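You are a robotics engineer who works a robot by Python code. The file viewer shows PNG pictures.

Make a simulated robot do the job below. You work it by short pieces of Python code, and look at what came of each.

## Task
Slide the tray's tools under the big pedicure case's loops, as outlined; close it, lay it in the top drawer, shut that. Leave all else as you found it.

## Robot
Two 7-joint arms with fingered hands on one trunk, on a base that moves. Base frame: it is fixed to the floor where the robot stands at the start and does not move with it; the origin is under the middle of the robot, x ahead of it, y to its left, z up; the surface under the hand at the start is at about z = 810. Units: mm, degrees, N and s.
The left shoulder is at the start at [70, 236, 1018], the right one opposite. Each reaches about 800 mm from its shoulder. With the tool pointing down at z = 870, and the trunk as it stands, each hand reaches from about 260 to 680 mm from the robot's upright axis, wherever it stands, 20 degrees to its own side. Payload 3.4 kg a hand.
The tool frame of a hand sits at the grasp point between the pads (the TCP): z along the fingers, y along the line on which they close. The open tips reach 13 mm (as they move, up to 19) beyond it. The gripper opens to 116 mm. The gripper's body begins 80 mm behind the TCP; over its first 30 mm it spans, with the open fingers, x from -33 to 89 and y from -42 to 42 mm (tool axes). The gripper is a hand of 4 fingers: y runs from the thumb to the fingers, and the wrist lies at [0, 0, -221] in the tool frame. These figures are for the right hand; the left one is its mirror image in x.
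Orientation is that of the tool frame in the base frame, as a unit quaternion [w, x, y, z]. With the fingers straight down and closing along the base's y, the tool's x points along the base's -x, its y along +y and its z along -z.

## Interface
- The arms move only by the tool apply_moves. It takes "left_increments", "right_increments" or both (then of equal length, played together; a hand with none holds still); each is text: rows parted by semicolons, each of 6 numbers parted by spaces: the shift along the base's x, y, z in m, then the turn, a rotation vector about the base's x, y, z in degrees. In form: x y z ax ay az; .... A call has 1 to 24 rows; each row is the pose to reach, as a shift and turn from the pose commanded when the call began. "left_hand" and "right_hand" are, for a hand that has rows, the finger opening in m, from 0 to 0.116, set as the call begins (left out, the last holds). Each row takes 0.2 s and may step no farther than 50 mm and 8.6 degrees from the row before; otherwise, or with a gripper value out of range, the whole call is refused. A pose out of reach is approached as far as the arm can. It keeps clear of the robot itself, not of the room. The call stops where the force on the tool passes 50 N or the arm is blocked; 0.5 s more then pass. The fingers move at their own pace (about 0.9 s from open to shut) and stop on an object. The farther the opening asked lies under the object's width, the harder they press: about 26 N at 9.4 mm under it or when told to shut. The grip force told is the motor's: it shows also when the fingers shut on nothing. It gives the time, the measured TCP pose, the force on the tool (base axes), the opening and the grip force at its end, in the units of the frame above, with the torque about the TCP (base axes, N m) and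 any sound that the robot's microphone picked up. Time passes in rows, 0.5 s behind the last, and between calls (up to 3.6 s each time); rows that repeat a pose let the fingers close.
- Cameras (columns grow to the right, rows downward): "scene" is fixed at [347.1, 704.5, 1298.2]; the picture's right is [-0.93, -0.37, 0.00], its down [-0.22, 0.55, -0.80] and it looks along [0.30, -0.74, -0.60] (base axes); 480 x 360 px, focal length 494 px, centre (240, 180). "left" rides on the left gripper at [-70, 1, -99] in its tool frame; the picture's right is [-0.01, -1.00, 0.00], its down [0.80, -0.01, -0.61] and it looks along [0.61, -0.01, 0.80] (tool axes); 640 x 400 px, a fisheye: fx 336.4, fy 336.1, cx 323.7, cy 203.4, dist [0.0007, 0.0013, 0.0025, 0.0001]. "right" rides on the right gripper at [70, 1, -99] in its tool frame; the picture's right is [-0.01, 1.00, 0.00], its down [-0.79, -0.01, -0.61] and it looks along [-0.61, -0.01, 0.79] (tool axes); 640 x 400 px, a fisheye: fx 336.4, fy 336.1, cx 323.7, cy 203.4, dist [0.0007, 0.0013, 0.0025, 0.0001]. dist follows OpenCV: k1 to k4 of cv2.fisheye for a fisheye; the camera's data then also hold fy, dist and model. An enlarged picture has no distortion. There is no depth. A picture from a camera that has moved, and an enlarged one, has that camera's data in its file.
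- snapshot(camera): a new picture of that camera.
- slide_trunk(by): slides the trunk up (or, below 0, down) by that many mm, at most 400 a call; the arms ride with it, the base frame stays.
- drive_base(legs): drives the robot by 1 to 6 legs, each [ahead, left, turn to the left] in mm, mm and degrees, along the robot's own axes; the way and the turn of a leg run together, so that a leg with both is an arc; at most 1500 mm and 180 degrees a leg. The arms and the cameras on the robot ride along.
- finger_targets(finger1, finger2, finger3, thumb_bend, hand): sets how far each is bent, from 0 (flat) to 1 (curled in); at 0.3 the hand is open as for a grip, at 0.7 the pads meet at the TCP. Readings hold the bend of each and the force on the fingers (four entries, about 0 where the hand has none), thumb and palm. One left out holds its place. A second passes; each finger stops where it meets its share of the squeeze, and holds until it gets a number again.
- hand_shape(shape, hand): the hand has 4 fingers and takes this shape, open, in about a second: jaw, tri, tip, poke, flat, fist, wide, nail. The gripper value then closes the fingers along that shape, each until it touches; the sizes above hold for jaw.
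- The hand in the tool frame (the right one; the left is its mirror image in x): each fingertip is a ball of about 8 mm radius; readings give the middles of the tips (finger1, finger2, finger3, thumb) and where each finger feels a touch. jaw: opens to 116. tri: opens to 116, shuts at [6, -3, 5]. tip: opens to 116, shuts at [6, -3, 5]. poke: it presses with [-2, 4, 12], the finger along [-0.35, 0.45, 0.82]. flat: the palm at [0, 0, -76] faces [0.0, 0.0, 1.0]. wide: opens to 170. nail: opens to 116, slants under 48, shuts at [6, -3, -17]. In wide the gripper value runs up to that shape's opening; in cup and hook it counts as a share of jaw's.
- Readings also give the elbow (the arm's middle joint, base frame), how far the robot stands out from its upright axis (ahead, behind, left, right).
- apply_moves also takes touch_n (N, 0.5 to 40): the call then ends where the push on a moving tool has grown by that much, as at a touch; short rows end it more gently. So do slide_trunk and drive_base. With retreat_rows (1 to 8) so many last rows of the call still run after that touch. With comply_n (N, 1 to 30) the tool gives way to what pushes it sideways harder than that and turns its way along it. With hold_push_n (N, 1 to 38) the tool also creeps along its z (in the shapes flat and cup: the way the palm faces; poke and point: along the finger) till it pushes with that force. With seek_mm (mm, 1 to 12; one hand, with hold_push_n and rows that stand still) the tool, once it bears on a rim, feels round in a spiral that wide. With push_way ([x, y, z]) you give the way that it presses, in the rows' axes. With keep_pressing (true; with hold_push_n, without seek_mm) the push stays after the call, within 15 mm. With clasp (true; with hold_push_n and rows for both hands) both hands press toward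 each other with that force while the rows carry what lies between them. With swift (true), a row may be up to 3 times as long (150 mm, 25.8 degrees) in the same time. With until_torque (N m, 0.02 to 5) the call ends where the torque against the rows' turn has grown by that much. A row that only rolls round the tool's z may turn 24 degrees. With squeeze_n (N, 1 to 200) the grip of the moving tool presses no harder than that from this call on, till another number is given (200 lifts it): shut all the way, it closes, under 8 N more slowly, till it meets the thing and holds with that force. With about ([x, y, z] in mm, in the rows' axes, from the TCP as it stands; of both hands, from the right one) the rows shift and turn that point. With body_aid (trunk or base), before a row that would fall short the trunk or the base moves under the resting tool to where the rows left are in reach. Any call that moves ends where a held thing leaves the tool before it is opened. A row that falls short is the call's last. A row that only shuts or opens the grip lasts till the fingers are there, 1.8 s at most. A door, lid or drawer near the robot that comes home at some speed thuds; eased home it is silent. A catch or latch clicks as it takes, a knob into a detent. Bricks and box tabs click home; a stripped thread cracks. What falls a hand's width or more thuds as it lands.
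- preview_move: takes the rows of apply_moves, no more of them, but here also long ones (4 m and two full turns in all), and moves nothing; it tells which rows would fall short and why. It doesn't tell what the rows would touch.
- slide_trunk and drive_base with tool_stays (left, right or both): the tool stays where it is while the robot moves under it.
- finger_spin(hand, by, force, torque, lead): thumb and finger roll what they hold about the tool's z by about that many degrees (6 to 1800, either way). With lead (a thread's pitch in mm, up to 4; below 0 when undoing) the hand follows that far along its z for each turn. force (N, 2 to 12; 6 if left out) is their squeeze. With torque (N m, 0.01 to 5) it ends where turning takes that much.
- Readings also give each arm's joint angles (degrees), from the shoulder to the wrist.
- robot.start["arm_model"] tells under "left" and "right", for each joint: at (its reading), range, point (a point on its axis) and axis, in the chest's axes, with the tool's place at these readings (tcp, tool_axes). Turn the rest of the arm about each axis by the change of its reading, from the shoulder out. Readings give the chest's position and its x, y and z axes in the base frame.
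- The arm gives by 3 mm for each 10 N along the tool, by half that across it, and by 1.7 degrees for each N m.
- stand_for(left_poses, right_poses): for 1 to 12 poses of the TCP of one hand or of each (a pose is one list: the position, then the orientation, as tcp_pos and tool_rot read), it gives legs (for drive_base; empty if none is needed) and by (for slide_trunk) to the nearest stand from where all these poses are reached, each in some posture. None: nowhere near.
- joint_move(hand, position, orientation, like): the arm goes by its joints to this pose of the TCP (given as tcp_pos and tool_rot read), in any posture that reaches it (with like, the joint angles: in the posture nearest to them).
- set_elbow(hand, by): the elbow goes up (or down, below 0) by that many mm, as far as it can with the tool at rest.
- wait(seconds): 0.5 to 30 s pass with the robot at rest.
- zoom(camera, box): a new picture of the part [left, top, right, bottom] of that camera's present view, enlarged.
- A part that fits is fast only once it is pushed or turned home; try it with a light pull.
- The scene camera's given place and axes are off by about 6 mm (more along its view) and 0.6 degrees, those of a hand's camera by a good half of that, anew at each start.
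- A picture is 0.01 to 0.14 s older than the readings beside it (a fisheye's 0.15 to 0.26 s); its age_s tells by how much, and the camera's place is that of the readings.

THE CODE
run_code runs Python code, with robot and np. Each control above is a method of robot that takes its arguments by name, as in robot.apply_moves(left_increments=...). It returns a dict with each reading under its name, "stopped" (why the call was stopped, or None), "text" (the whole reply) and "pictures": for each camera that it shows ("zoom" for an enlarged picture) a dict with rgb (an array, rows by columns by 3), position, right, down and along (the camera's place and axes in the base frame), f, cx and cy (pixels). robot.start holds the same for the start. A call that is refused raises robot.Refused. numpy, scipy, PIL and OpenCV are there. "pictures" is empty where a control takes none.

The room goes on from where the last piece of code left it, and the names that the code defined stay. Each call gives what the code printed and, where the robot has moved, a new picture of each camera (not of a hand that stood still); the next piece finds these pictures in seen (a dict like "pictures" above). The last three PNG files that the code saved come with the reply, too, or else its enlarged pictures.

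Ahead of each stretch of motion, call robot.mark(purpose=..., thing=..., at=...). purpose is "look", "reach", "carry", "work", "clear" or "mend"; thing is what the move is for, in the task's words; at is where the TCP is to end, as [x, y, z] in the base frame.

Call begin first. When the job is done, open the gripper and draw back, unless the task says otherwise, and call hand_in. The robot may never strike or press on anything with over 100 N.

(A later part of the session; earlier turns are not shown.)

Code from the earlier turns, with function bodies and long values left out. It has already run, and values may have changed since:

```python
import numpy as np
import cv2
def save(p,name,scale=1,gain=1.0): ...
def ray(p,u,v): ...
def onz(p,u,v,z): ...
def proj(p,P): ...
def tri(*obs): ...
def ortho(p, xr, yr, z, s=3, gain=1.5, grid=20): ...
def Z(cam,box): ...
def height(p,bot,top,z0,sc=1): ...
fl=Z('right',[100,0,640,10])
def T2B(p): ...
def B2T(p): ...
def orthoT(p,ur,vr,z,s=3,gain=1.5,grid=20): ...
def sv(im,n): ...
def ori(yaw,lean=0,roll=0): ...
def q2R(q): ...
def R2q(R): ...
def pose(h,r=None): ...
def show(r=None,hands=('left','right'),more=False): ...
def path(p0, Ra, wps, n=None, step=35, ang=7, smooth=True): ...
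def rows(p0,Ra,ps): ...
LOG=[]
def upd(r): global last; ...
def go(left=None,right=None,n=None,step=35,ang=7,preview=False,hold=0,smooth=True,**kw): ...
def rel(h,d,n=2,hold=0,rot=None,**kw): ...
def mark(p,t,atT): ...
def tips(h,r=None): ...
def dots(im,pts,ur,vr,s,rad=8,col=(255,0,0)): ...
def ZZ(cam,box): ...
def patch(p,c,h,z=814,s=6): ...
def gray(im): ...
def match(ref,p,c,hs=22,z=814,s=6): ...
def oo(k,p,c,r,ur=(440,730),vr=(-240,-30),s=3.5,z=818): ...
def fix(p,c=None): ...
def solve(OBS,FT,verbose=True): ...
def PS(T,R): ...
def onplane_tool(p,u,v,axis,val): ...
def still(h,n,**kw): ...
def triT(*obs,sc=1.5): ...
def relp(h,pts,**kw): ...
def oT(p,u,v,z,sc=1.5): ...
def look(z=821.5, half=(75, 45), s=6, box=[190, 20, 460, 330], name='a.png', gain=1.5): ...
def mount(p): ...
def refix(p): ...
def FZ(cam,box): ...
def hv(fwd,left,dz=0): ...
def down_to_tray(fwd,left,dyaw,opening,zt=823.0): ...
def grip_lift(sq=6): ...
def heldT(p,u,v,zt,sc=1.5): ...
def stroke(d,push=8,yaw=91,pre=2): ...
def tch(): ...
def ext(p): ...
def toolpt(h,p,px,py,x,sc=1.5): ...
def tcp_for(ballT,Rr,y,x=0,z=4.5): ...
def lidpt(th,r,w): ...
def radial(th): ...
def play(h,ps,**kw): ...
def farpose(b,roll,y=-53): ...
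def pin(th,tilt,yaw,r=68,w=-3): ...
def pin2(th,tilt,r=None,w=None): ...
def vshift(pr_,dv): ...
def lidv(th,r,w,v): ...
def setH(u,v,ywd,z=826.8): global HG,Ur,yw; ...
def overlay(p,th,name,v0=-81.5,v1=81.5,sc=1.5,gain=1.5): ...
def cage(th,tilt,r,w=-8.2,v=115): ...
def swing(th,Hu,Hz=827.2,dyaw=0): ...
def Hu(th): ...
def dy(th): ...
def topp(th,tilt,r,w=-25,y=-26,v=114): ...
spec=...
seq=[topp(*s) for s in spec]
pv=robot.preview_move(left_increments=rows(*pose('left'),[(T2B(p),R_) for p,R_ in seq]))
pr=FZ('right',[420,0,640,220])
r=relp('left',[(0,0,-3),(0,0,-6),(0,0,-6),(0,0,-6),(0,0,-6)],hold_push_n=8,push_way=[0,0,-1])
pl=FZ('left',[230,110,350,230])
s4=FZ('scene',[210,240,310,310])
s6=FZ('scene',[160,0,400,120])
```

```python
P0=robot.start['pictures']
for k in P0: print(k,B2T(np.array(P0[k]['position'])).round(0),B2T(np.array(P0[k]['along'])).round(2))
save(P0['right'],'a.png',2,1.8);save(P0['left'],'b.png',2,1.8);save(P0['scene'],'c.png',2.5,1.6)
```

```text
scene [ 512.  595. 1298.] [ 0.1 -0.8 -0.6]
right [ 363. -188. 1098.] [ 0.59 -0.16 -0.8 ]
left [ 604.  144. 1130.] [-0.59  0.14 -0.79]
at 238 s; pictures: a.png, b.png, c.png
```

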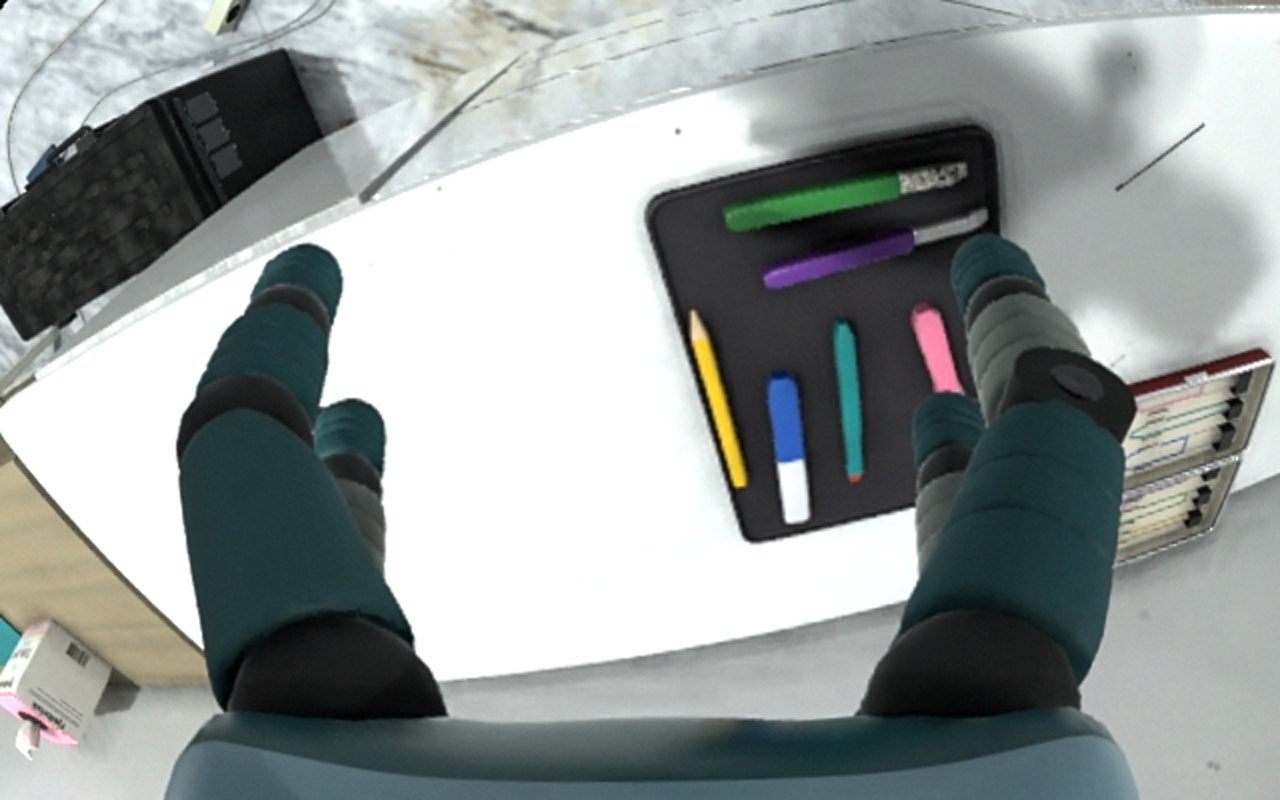

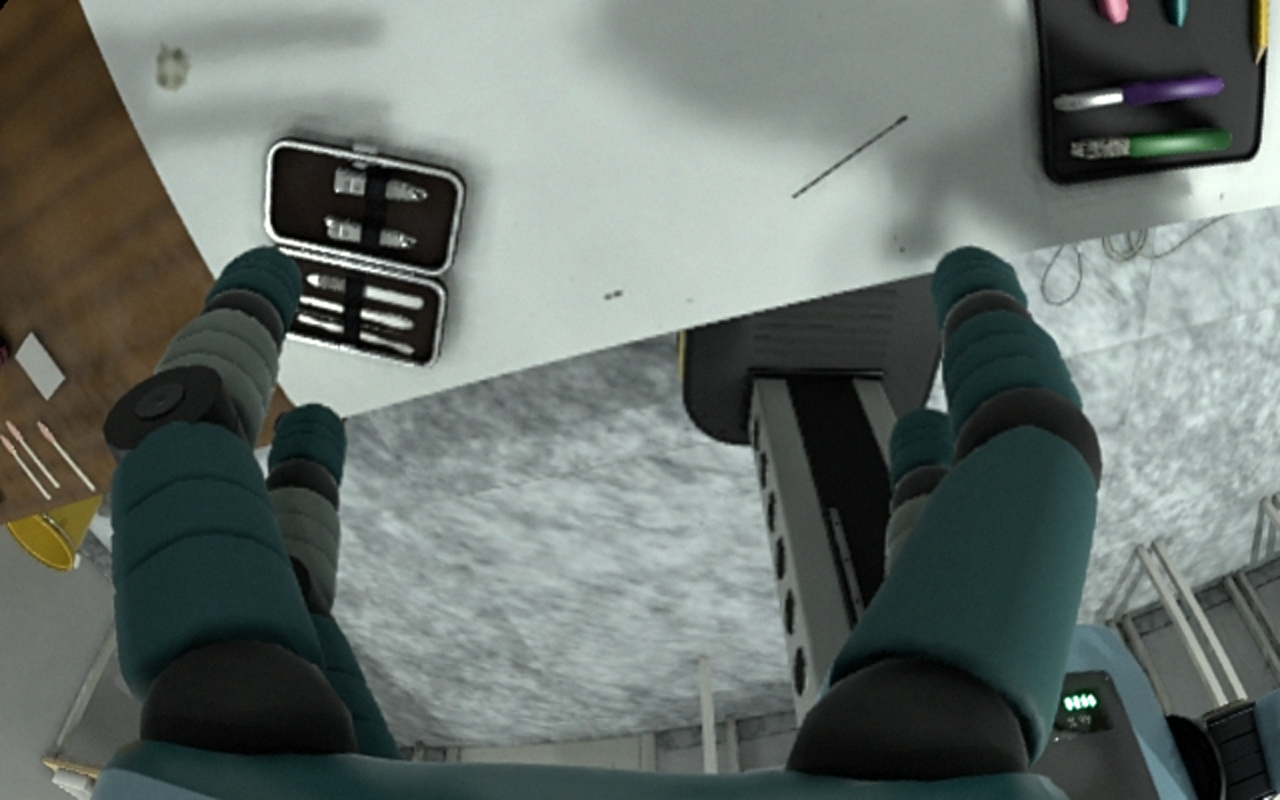

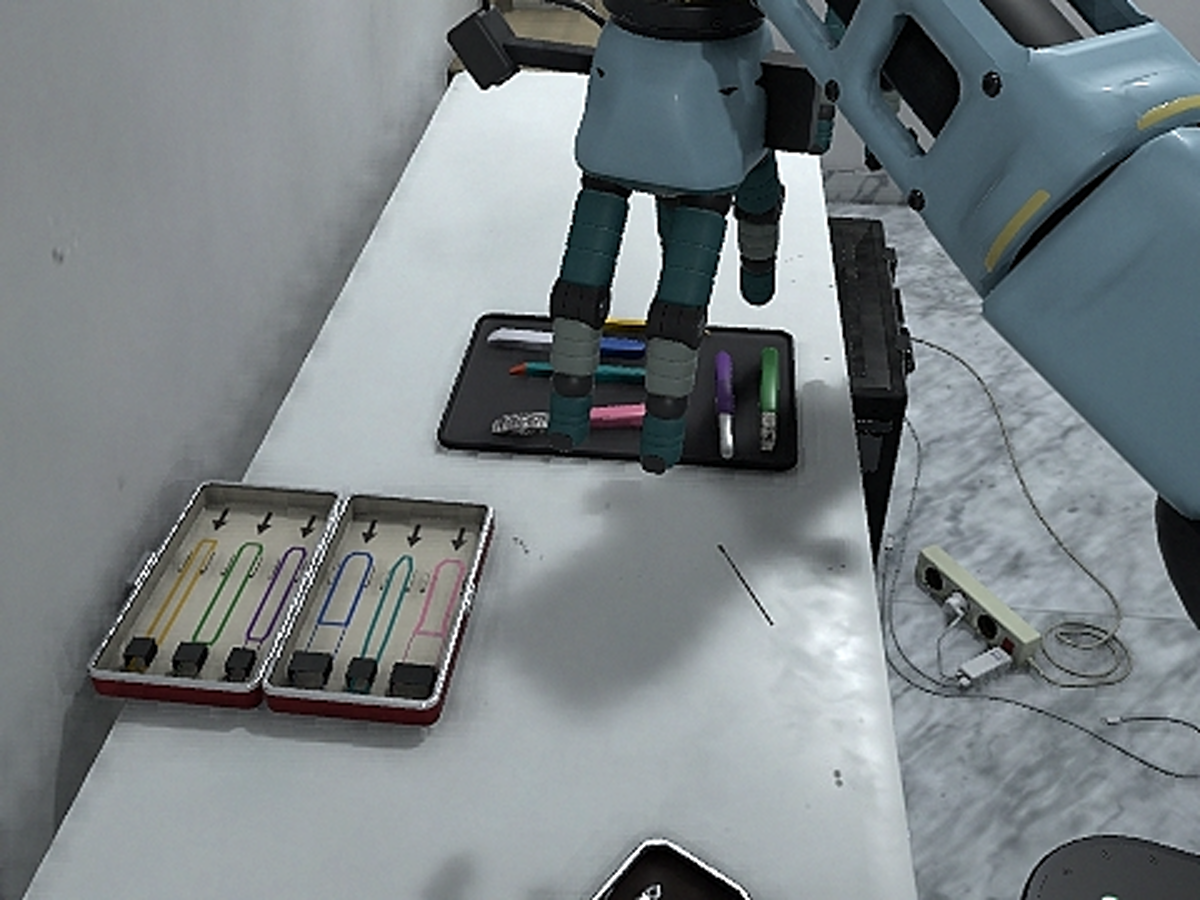

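```python
print(len(LOG),type(LOG[0]))
cands=[]
allp=[('LOG%d'%i,k,p) for i,r_ in enumerate(LOG) for k,p in (r_.get('pictures') or {}).items()]
allp+=[(n_,'?',p) for n_,p in list(globals().items()) if isinstance(p,dict) and 'rgb' in p and 'position' in p]
for n_,k,p in allp:
    c=B2T(np.array(p['position']))
    if c[0]<445:
        out=[]
        for X in ([440,-900,650],[420,-100,650],[410,250,650]):
            d=T2B(X)-np.array(p['position']);uv=proj(p,T2B(np.array([X],float)))[0]
            h_,w_=p['rgb'].shape[:2]
            out.append(tuple(uv.round(0)) if (d@np.array(p['along'])>0 and 0<uv[0]<w_ and 0<uv[1]<h_) else None)
        if any(o is not None for o in out): print(n_,k,c.round(0),out)
```

```text
133 <class 'dict'>
fl ? [ 363. -188. 1098.] [None, (np.float64(292.0), np.float64(364.0)), (np.float64(565.0), np.float64(271.0))]
at 238 s; pictures: none, as the robot has not moved
```

```python
print(len(allp))
for n_,k,p in allp:
    c=B2T(np.array(p['position']))
    X=[440,-900,650];d=T2B(X)-np.array(p['position']);uv=proj(p,T2B(np.array([X],float)))[0];h_,w_=p['rgb'].shape[:2]
    if d@np.array(p['along'])>0 and 0<uv[0]<w_ and 0<uv[1]<h_ and c[2]<1250: print(n_,k,c.round(0),uv.round(0),p['rgb'].shape)
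save(fl,'a.png',1.5,1.5)
p7=FZ('right',[0,0,260,260]);save(p7,'b.png',1.5,1.6)
p8=FZ('left',[0,140,260,400]);save(p8,'c.png',1.5,1.8)
```

```text
57
L4 ? [519. 156. 926.] [104. 628.] (640, 640, 3)
L5 ? [627. 284. 917.] [192. 528.] (640, 640, 3)
L_ ? [625. 283. 916.] [191. 578.] (640, 640, 3)
p2 ? [584. 289. 920.] [178. 612.] (640, 640, 3)
at 238 s; pictures: a.png, b.png, c.png
```

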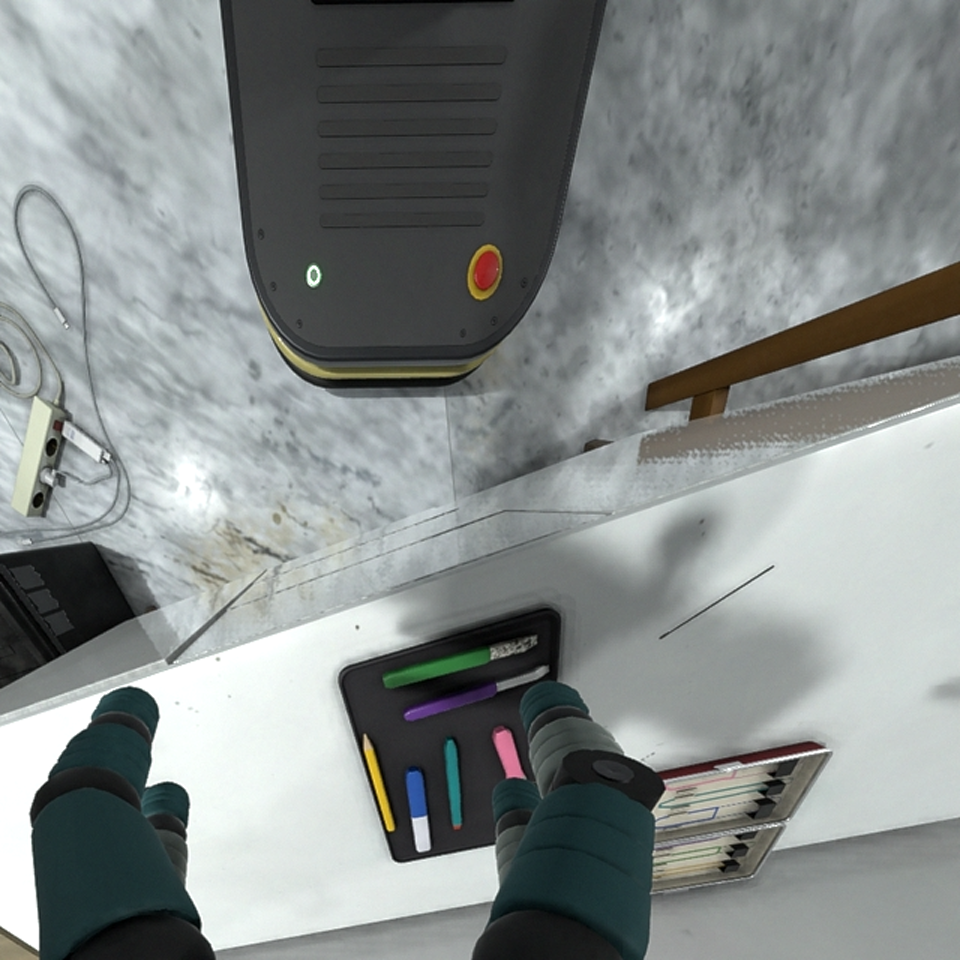

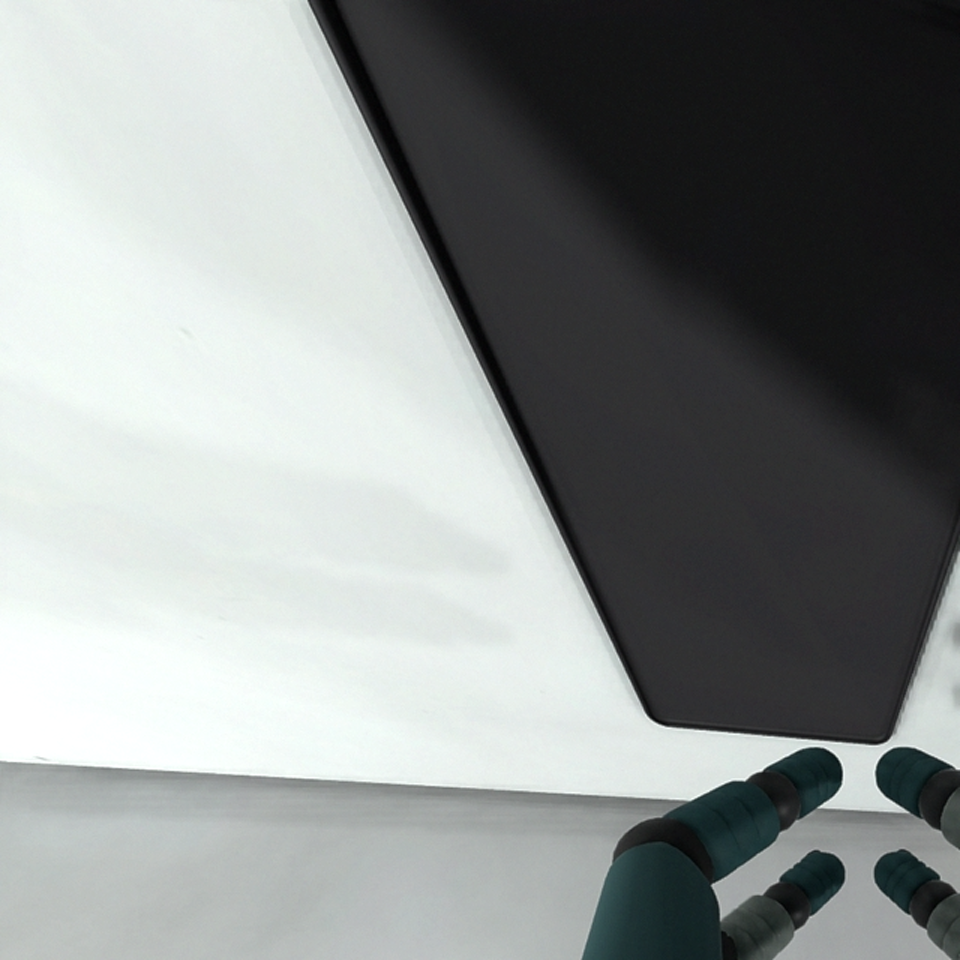

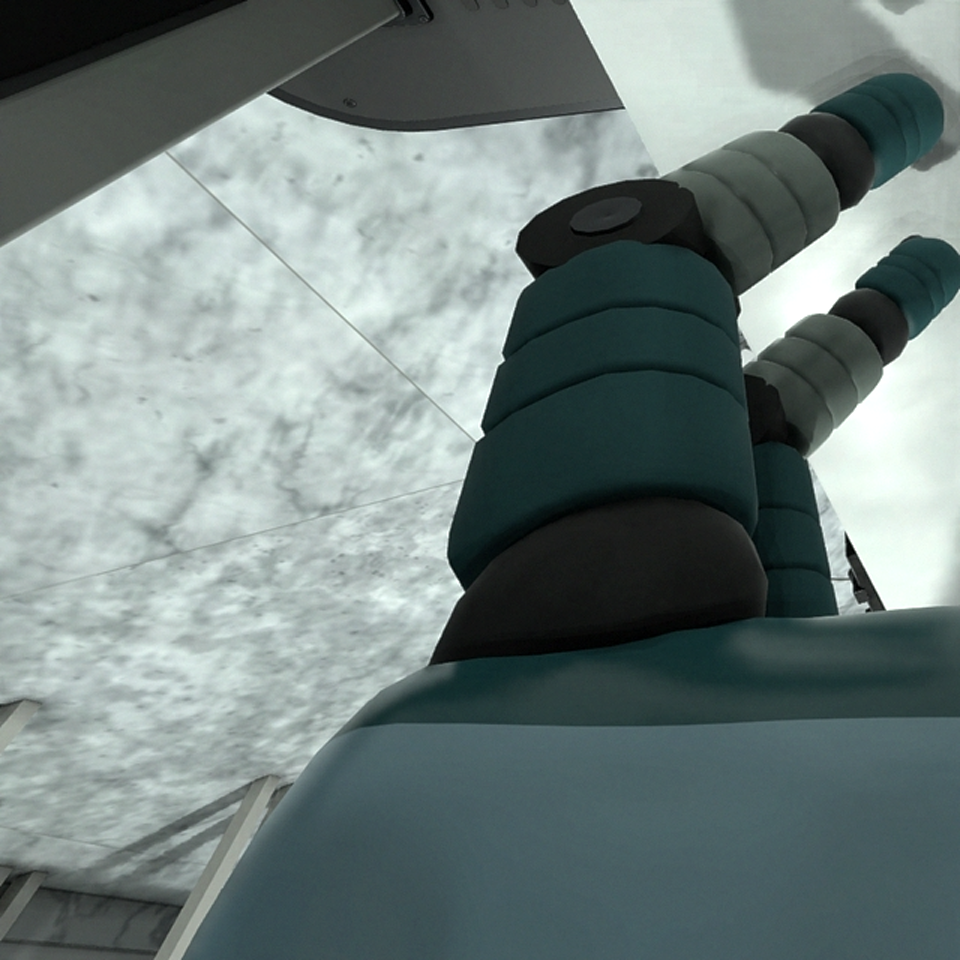

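```python
S=P0['scene'];Rs=P0['right']
for nm_,px,py,z_ in [('strip a',925,550,35),('strip b',1035,650,35),('coil r',1130,660,0),('cable far',915,340,0),('cable mid',1020,490,0),('cable loop',1195,775,0),('plug',1110,720,0),('charger',965,680,0),('skirting',860,200,0)]:
    print(nm_,oT(S,px,py,z_,sc=2.5))
print('toolbox top near-front corner',triT((S,905*2/2.5,392*2/2.5),(Rs,145,103),sc=2))
print('toolbox bottom near-front',oT(Rs,283,48,0,sc=2),'cabinet foot',oT(Rs,330,132,0,sc=2))
for z_ in (250,300,350): print(z_,'top far-front',oT(S,880,218,z_,sc=2.5),oT(S,905,392,z_,sc=2.5))
print('table right end',oT(s6,92,113,810,sc=2),oT(s6,660,135,810,sc=2),oT(Rs,2,415,810,sc=2))
print('tissue',triT((s6,312,15),(Rs,48,620),sc=2),triT((s6,182,17),(Rs,112,668),sc=2))
im=orthoT(fl,(-400,500),(-1200,400),0,s=0.6,grid=100);sv(im,'a.png')
im=orthoT(S,(-400,500),(-2000,200),0,s=0.5,grid=100);sv(im,'b.png')
save(Rs['rgb'][120:400,0:160],'c.png',4,1.8)
```

```text
strip a [ 197.2 -893.8   35. ]
strip b [  61.4 -697.3   35. ]
coil r [ -83.  -730.1    0. ]
cable far [  156.1 -1577.1     0. ]
cable mid [   17.2 -1110.7     0. ]
cable loop [-123.1 -529.9    0. ]
plug [ -32.2 -611.5    0. ]
charger [ 155.4 -661.     0. ]
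skirting [  238.9 -2213.6     0. ]
toolbox top near-front corner (array([ 274.5, -822. ,  368.7]), [6.4, 6.4])
toolbox bottom near-front [ 268.7 -805.2    0. ] cabinet foot [ 445.6 -783.8    0. ]
250 top far-front [  257.2 -1598.    250. ] [  251.1 -1004.5   250. ]
300 top far-front [  269.3 -1493.4   300. ] [ 263.6 -928.2  300. ]
350 top far-front [  281.5 -1388.8   350. ] [ 276.1 -851.9  350. ]
table right end [ 838.1 -740.9  810. ] [ 442.7 -752.2  810. ] [ 447.5 -750.5  810. ]
tissue (array([  730.3, -1106.8,   777.6]), [6.2, 6.2]) (array([  836.1, -1070.5,   780.3]), [4.3, 4.3])
at 238 s; pictures: a.png, b.png, c.png
```

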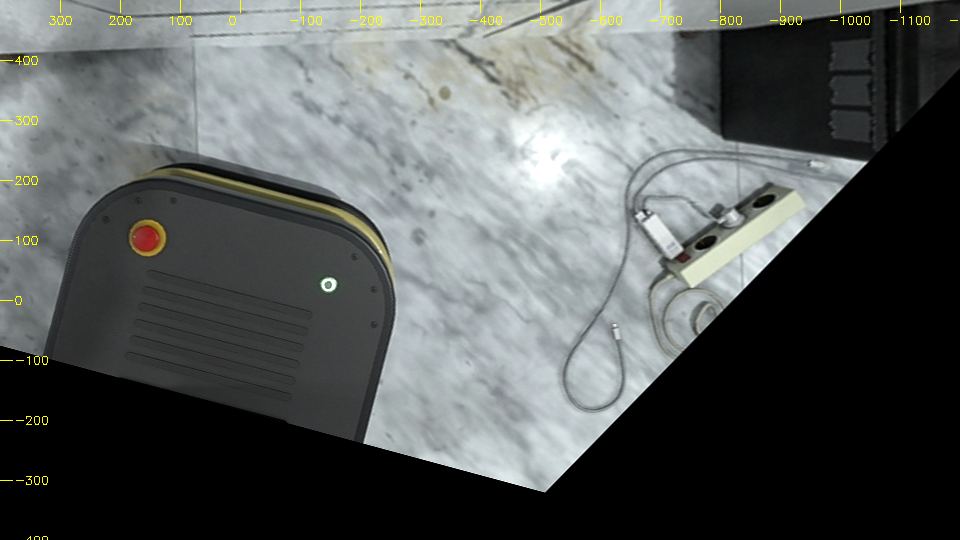

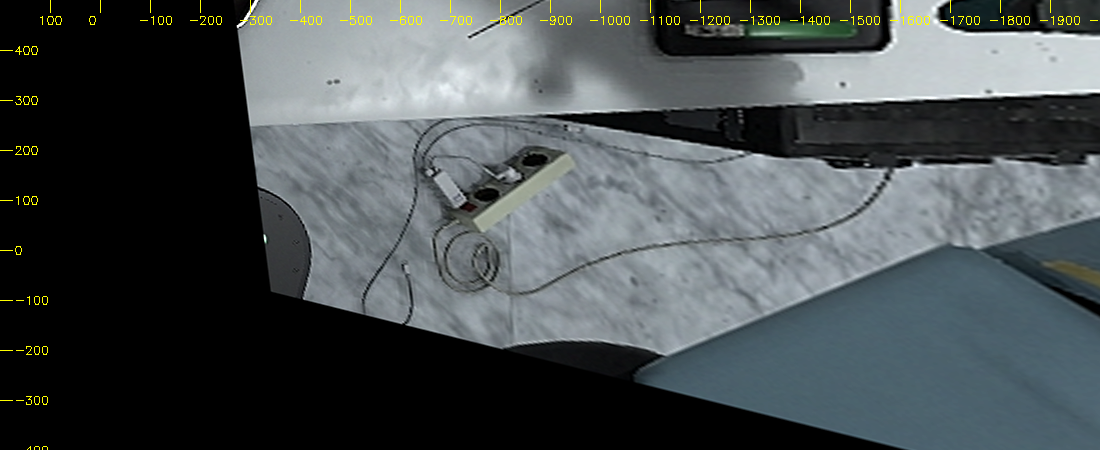

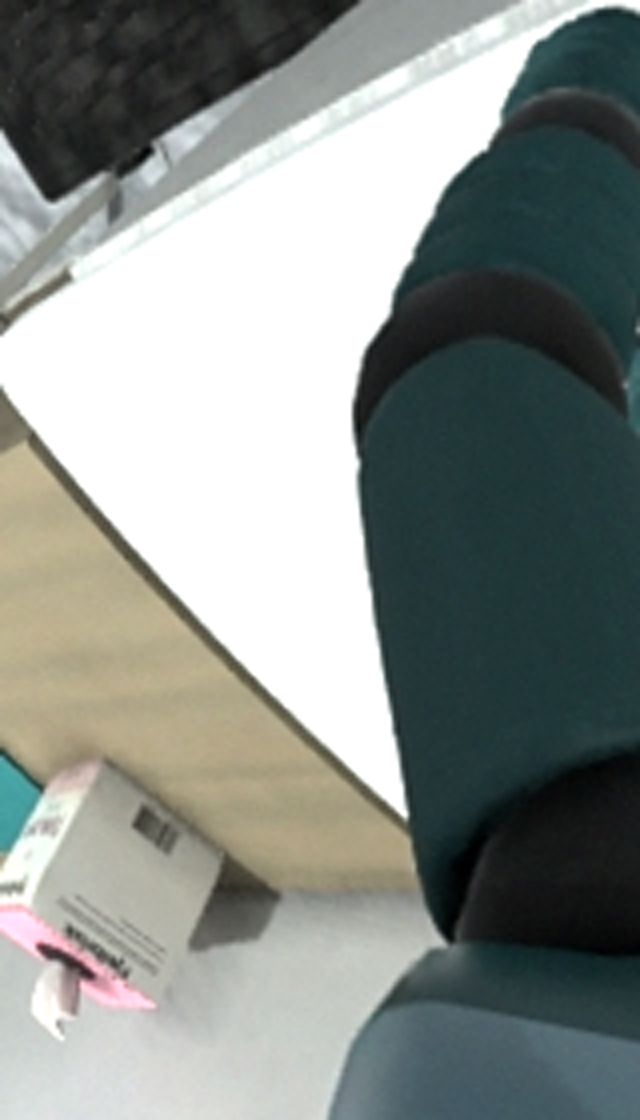

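```python
def frontT(p,vr,zr,u0,k=-0.036,s=1,gain=1.5,grid=100):
    vs=np.arange(vr[1],vr[0],-1/s);zs=np.arange(zr[1],zr[0],-1/s);Vv,Z_=np.meshgrid(vs,zs)
    P=T2B(np.stack([u0+k*Vv,Vv,Z_],-1));uv=proj(p,P).astype(np.float32)
    im=cv2.remap(p['rgb'],uv[...,0]-.5,uv[...,1]-.5,cv2.INTER_CUBIC);im=np.clip(im*gain,0,255).astype(np.uint8).copy()
    for z_ in range(int(np.ceil(zr[0]/grid))*grid,int(zr[1]),grid):
        r=int((zr[1]-z_)*s);cv2.line(im,(0,r),(10,r),(255,0,0),1);cv2.putText(im,str(z_),(12,r+4),0,0.4,(255,0,0),1)
    for y in range(int(np.ceil(vr[0]/grid))*grid,int(vr[1]),grid):
        c=int((vr[1]-y)*s);cv2.line(im,(c,0),(c,10),(255,0,0),1);cv2.putText(im,str(y),(c-12,22),0,0.4,(255,0,0),1)
    return im
sv(frontT(fl,(-800,500),(0,850),422,s=0.9),'a.png')
save(fl['rgb'][220:480,0:640],'b.png',2.5,1.4)
for n_ in ('S0','S4','S5','Sa','Sb','Sg','Sl','z','z2','z3','La','Ra','Rb','Rg','Rl','R1','L0','L2','R2'):
    p=globals().get(n_)
    if isinstance(p,dict) and 'rgb' in p: print(n_,B2T(np.array(p['position'])).round(0),B2T(np.array(p['along'])).round(2),round(p['f']))
```

```text
S4 [ 509.  597. 1299.] [ 0.1 -0.8 -0.6] 1319
S5 [ 509.  597. 1299.] [ 0.1 -0.8 -0.6] 2638
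Sa [ 512.  595. 1298.] [ 0.1 -0.8 -0.6] 1356
Sb [ 512.  595. 1298.] [ 0.1 -0.8 -0.6] 2967
Sg [ 512.  595. 1298.] [ 0.1 -0.8 -0.6] 2967
Sl [ 512.  595. 1298.] [ 0.1 -0.8 -0.6] 2967
La [ 604.  144. 1130.] [-0.59  0.14 -0.79] 274
Rb [ 363. -188. 1098.] [ 0.59 -0.16 -0.8 ] 1613
Rg [ 363. -188. 1098.] [ 0.59 -0.16 -0.8 ] 1181
Rl [ 363. -188. 1098.] [ 0.59 -0.16 -0.8 ] 1652
R1 [ 511.  -52. 1099.] [ 0.61 -0.   -0.8 ] 754
L0 [ 604.  144. 1130.] [-0.59  0.14 -0.79] 336
L2 [634. 178. 965.] [ 0.01 -0.6  -0.8 ] 348
R2 [ 534. -137.  989.] [ 0.6  -0.01 -0.8 ] 480
at 238 s; pictures: a.png, b.png
```

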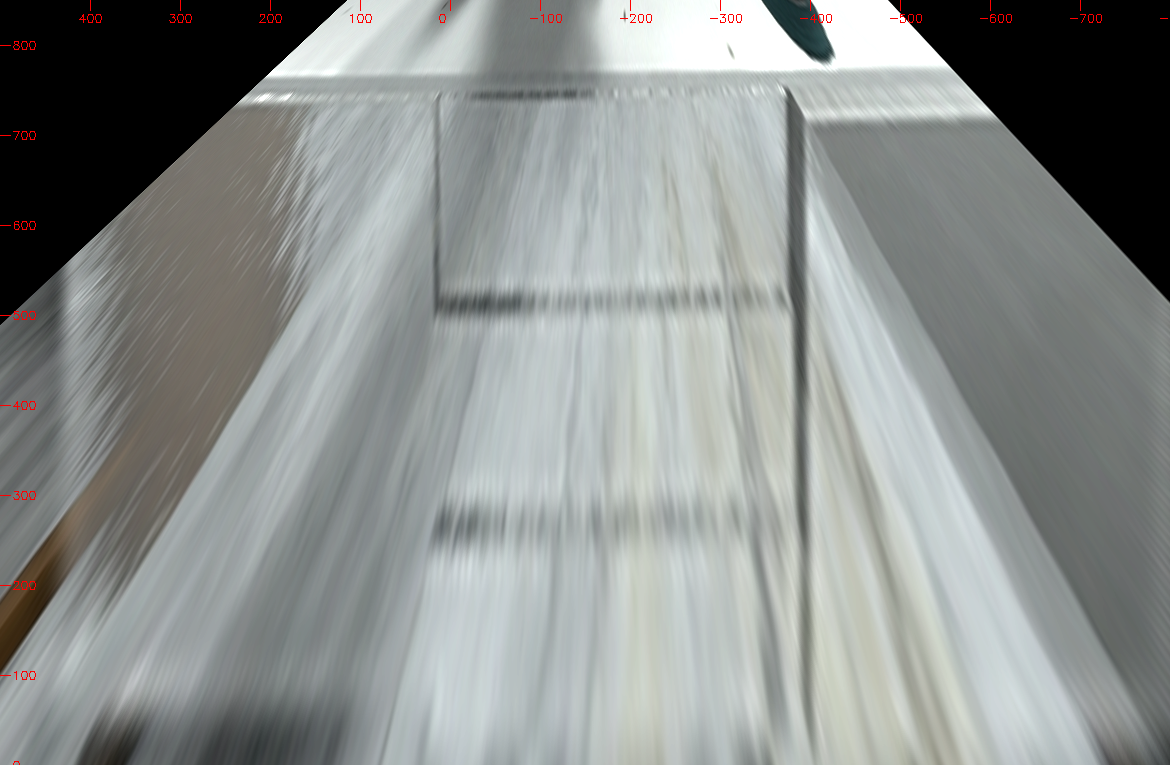

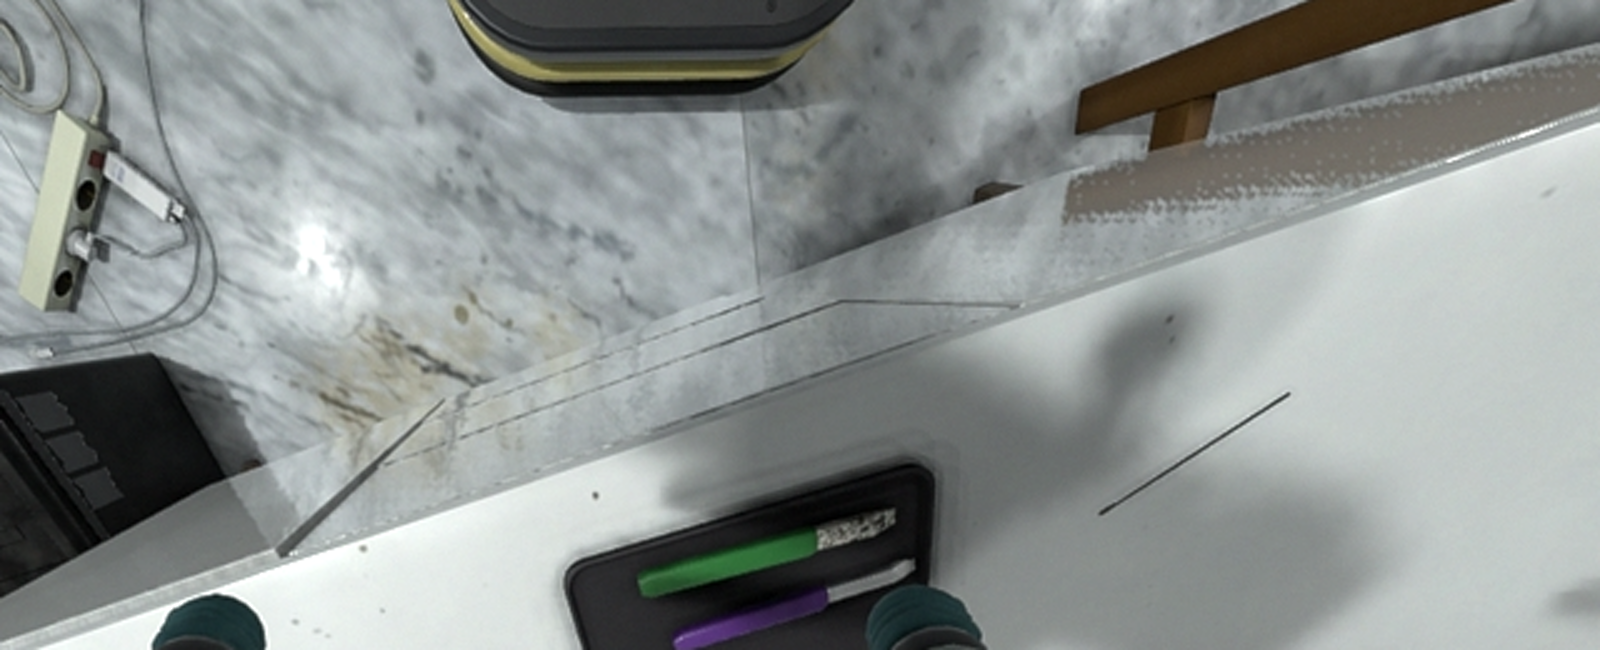

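```python
pl=FZ('left',[200,0,560,360])
im=orthoT(pl,(470,610),(0,200),844,s=4.5,grid=10,gain=1.6);sv(im,'b.png')
GC=np.array([537.3,140,828.0]);RG=ori(90)
pL,RL=pose('left');pL=B2T(pL)
mark('reach','big pedicure case',GC)
r=go(left=[(pL+[5,3,15],ori(90,0,15)),(GC+[-8,-4,42],ori(90,0,3)),(GC+[0,0,32],RG)],n=6,left_hand=0.116);show(hands=('left',));print(np.round(tips('left'),1))
pl=FZ('left',[120,0,520,400]);im=orthoT(pl,(450,630),(0,200),844,s=4.5,grid=10,gain=1.6);im=dots(im,tips('left'),(450,630),(0,200),4.5);sv(im,'a.png')
```

```text
t 239.6 stopped None
left T [537.6 141.1 855. ] ypr [89.7  0.2  0.4] F_T [-0.1 -0.9 -0.1] gap 115.5 grip 0.1 ff [0.0, 0.1, 0.0, 0.0, 0.1, 0.0]
  | left joints allow a turn about the tool's z of: [250.0, -130.0]
[[471.7 159.9 850.8]
 [471.6 122.5 850.9]
 [603.9 121.2 850.4]
 [603.7 159.4 849.7]]
at 240 s; pictures: scene, left, b.png, a.png
```

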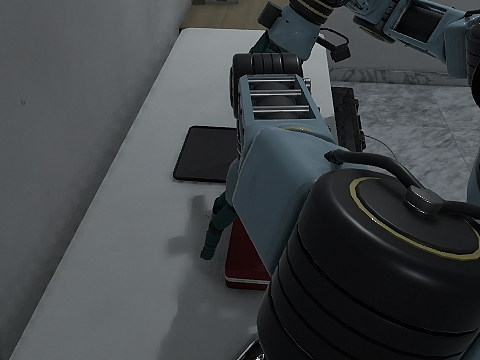

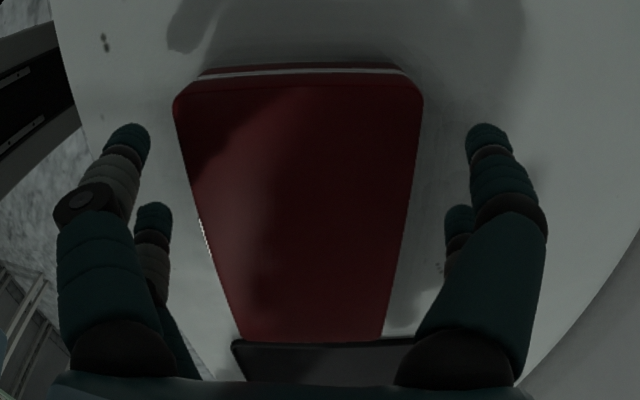

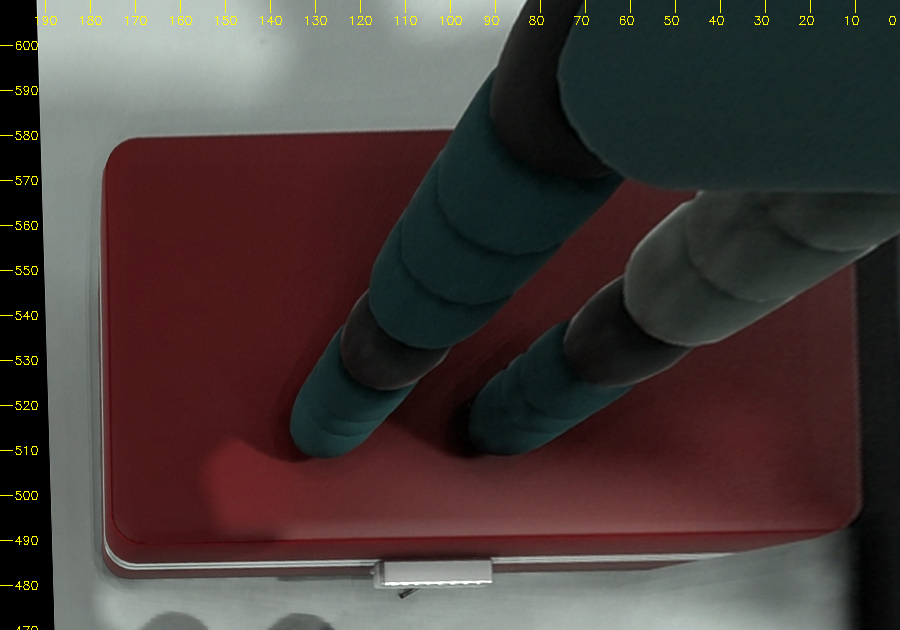

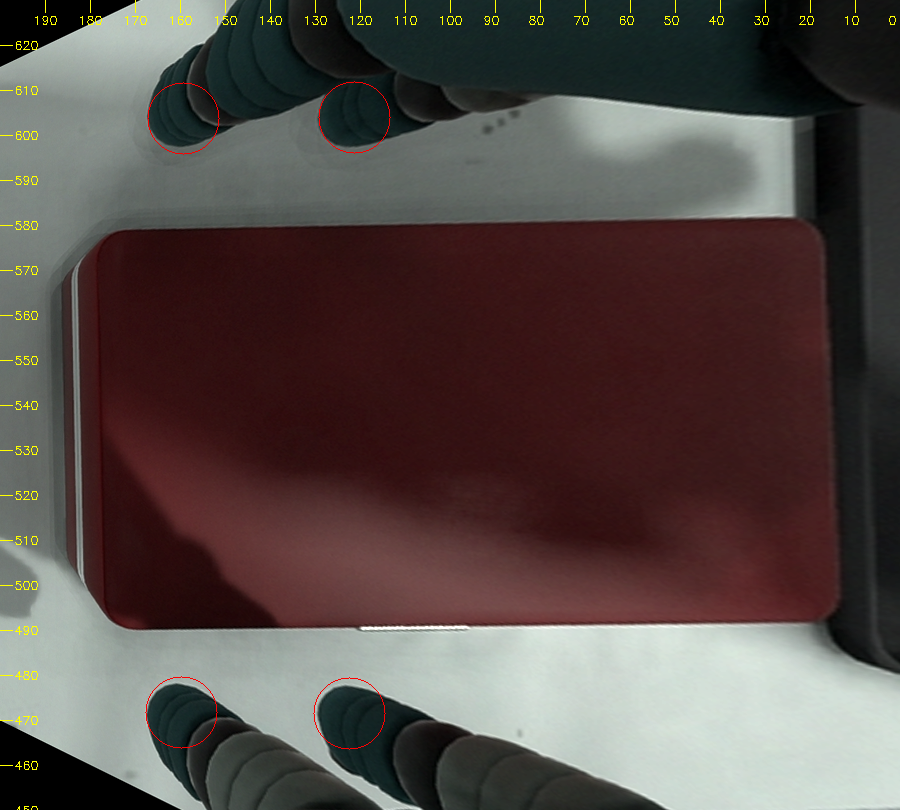

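```python
RG=ori(91)
r=go(left=[(np.array([535,140,828.3]),RG)],n=3);show(hands=('left',))
if not r['stopped']:
    r=still('left',3,left_hand=0.075,squeeze_n=20);show(hands=('left',));print([l for l in r['text'].split('\n') if 'touch' in l]);print(np.round(tips('left'),1))
```

```text
t 240.6 stopped None
left T [535.7 140.9 830.6] ypr [91.  -0.2  0.1] F_T [ 0.6  0.3 -0.3] gap 115.5 grip 0.0 ff [0.0, 0.0, 0.1, 0.0, 0.0, 0.0]
  | left joints allow a turn about the tool's z of: [250.0, -130.0]
t 242.2 stopped None
left T [535.7 140.8 830.5] ypr [91.  -0.2  0.1] F_T [-0.5  0.2 -0.5] gap 86.3 grip 19.9 ff [19.7, 19.6, 19.6, 0.1, 20.1, 0.0]
  | left joints allow a turn about the tool's z of: [250.0, -130.0]
['left_touch: [[-19.1, 46.4, 2.2], [19.1, 46.5, 3.4], [19.3, -45.1, 3.3], [-19.2, -45.0, 2.5]]']
[[483.7 158.5 825.4]
 [484.1 120.8 825.6]
 [586.7 123.4 826. ]
 [585.6 160.2 825.9]]
at 242 s; pictures: scene, left
```

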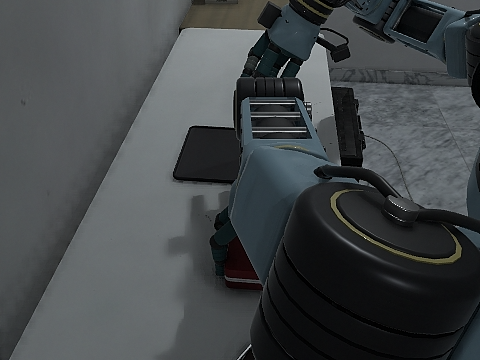

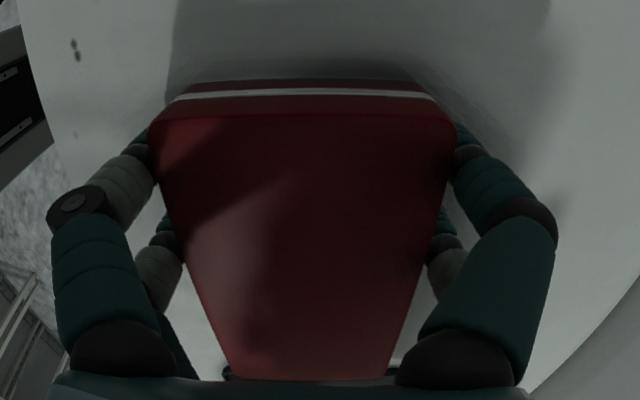

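```python
mark('carry','big pedicure case',[535,140,920])
r=relp('left',[(0,0,4),(0,0,14),(0,0,34),(0,0,60),(0,0,82),(0,0,90)]);show(hands=('left',));print([l for l in r['text'].split('\n') if 'touch' in l])
im=orthoT(P0['left'],(-1800,500),(-1600,1000),0,s=0.38,grid=200);sv(im,'a.png')
pr=FZ('right',[420,0,640,220]);save(pr,'c.png',1.5,1.5)
im=orthoT(pr,(450,560),(0,140),811,s=6,grid=10);sv(im,'b.png')
```

```text
t 244.0 stopped None
left T [536.1 139.4 918.8] ypr [91.  -0.4  0.3] F_T [ 0.1 -0.3 -2.5] gap 86.2 grip 19.7 ff [19.9, 19.9, 20.1, 0.1, 19.9, 0.0]
  | left joints allow a turn about the tool's z of: [250.0, -130.0]
['left_touch: [[-19.5, 47.0, 2.4], [18.9, 46.7, 3.2], [19.4, -45.2, 1.7], [-19.3, -45.3, 3.0]]']
at 244 s; pictures: scene, left, a.png, c.png, b.png
```

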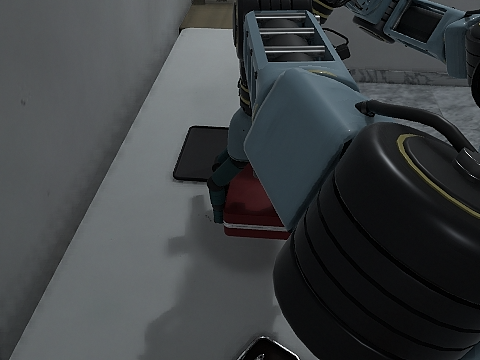

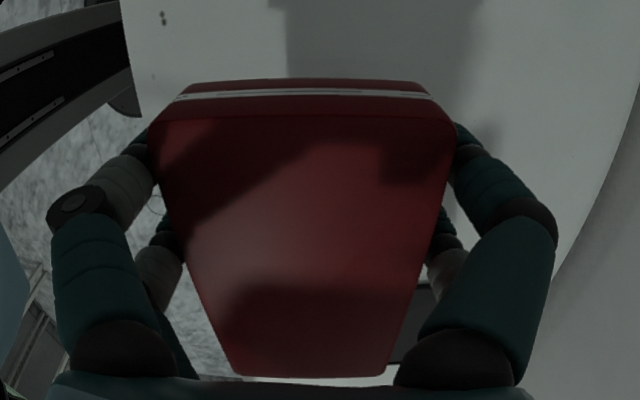

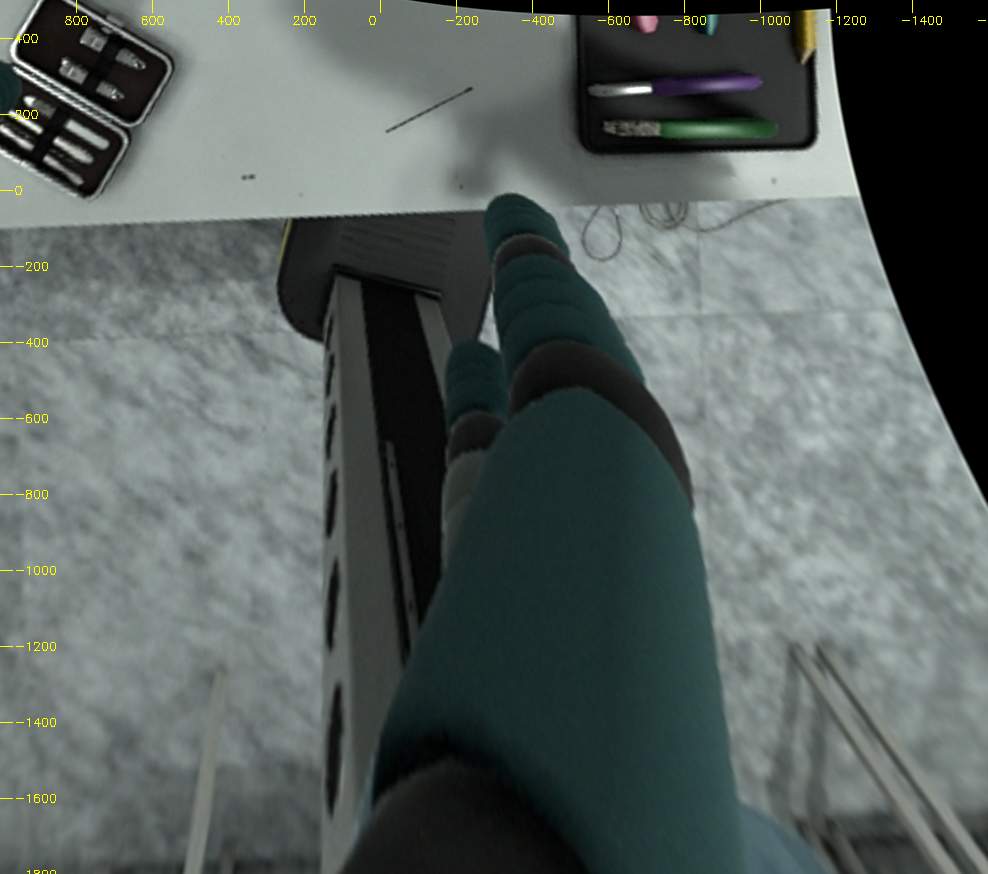

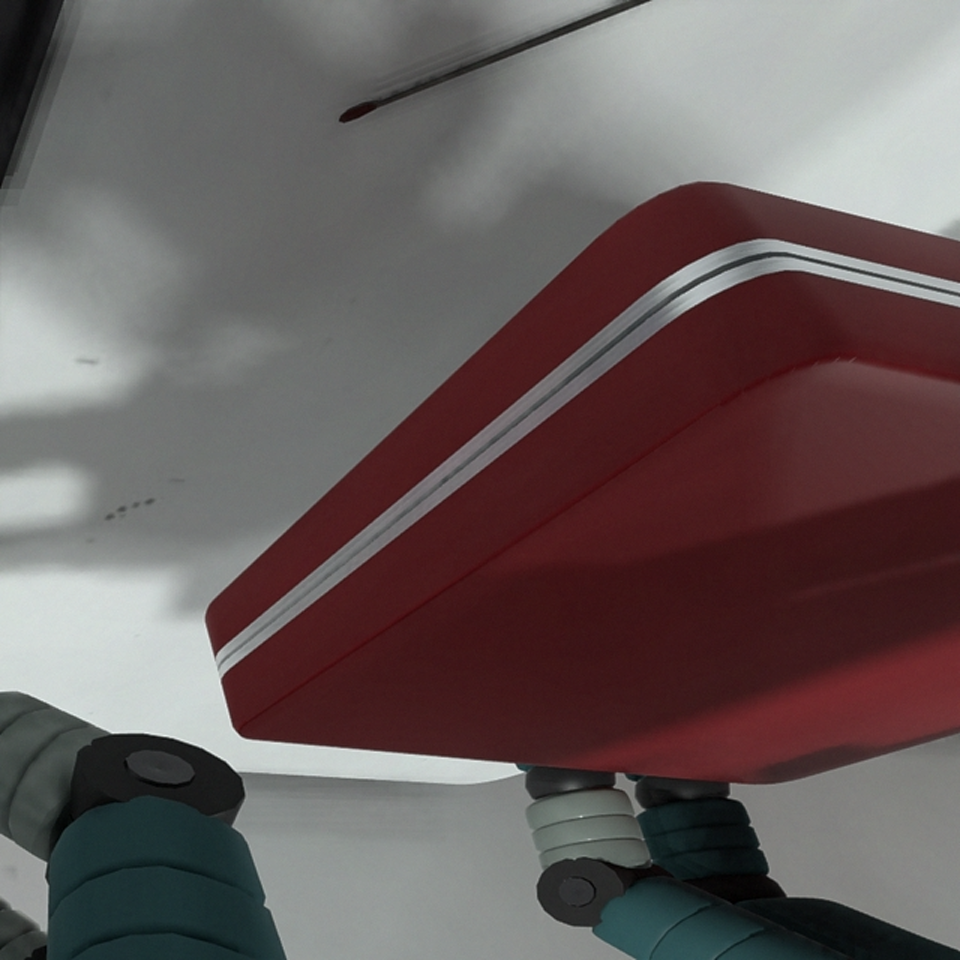

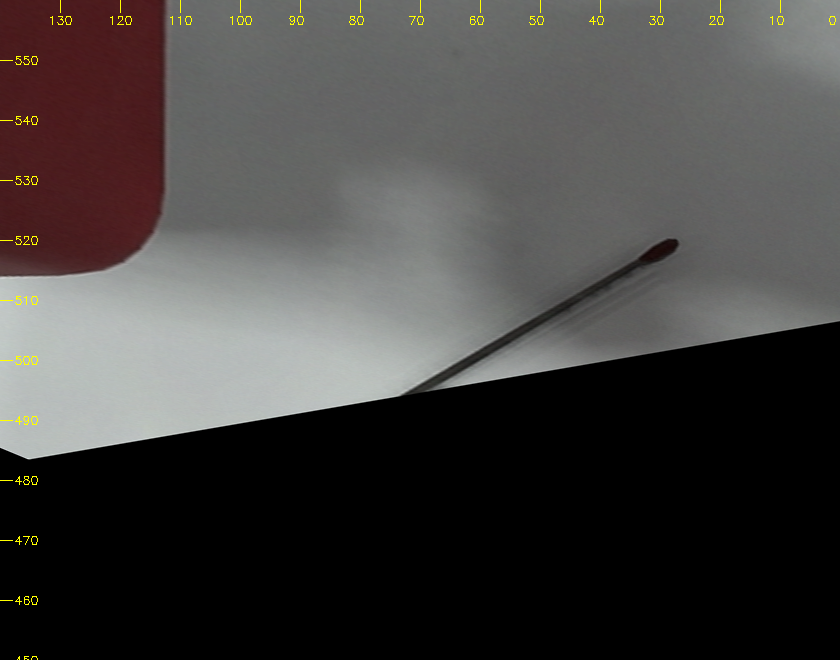

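```python
mark('carry','big pedicure case to the top drawer',[325,-110,919])
r=upd(robot.drive_base(legs=[[-215,-245,2]]));show();print([l for l in r['text'].split('\n') if 'robot x' in l])
p1=FZ('right',[0,0,640,400]);save(p1,'a.png',1.5,1.5)
sv(frontT(p1,(-900,300),(200,850),422,s=1.0),'b.png')
p2=FZ('left',[0,0,640,400]);save(p2,'c.png',1.5,1.6)
```

```text
t 265.6 stopped None
left T [325.2 -94.8 919.1] ypr [93.  -0.5  0.2] F_T [ 0.5 -0.8 -2.4] gap 86.0 grip 20.2 ff [19.9, 20.1, 20.2, 0.0, 20.0, 0.1]
right T [ 367.  -323.2  960.2] ypr [ 12.  -30.1  -0.1] F_T [ 0.2 -0.1 -0.6] gap 10.3 grip 0.1 ff [0.1, 0.0, 0.0, 0.0, 0.0, 0.0]
['robot x, y, heading: [-30.8, -136.9, 16.6]']
at 266 s; pictures: scene, right, left, a.png, b.png, c.png
```

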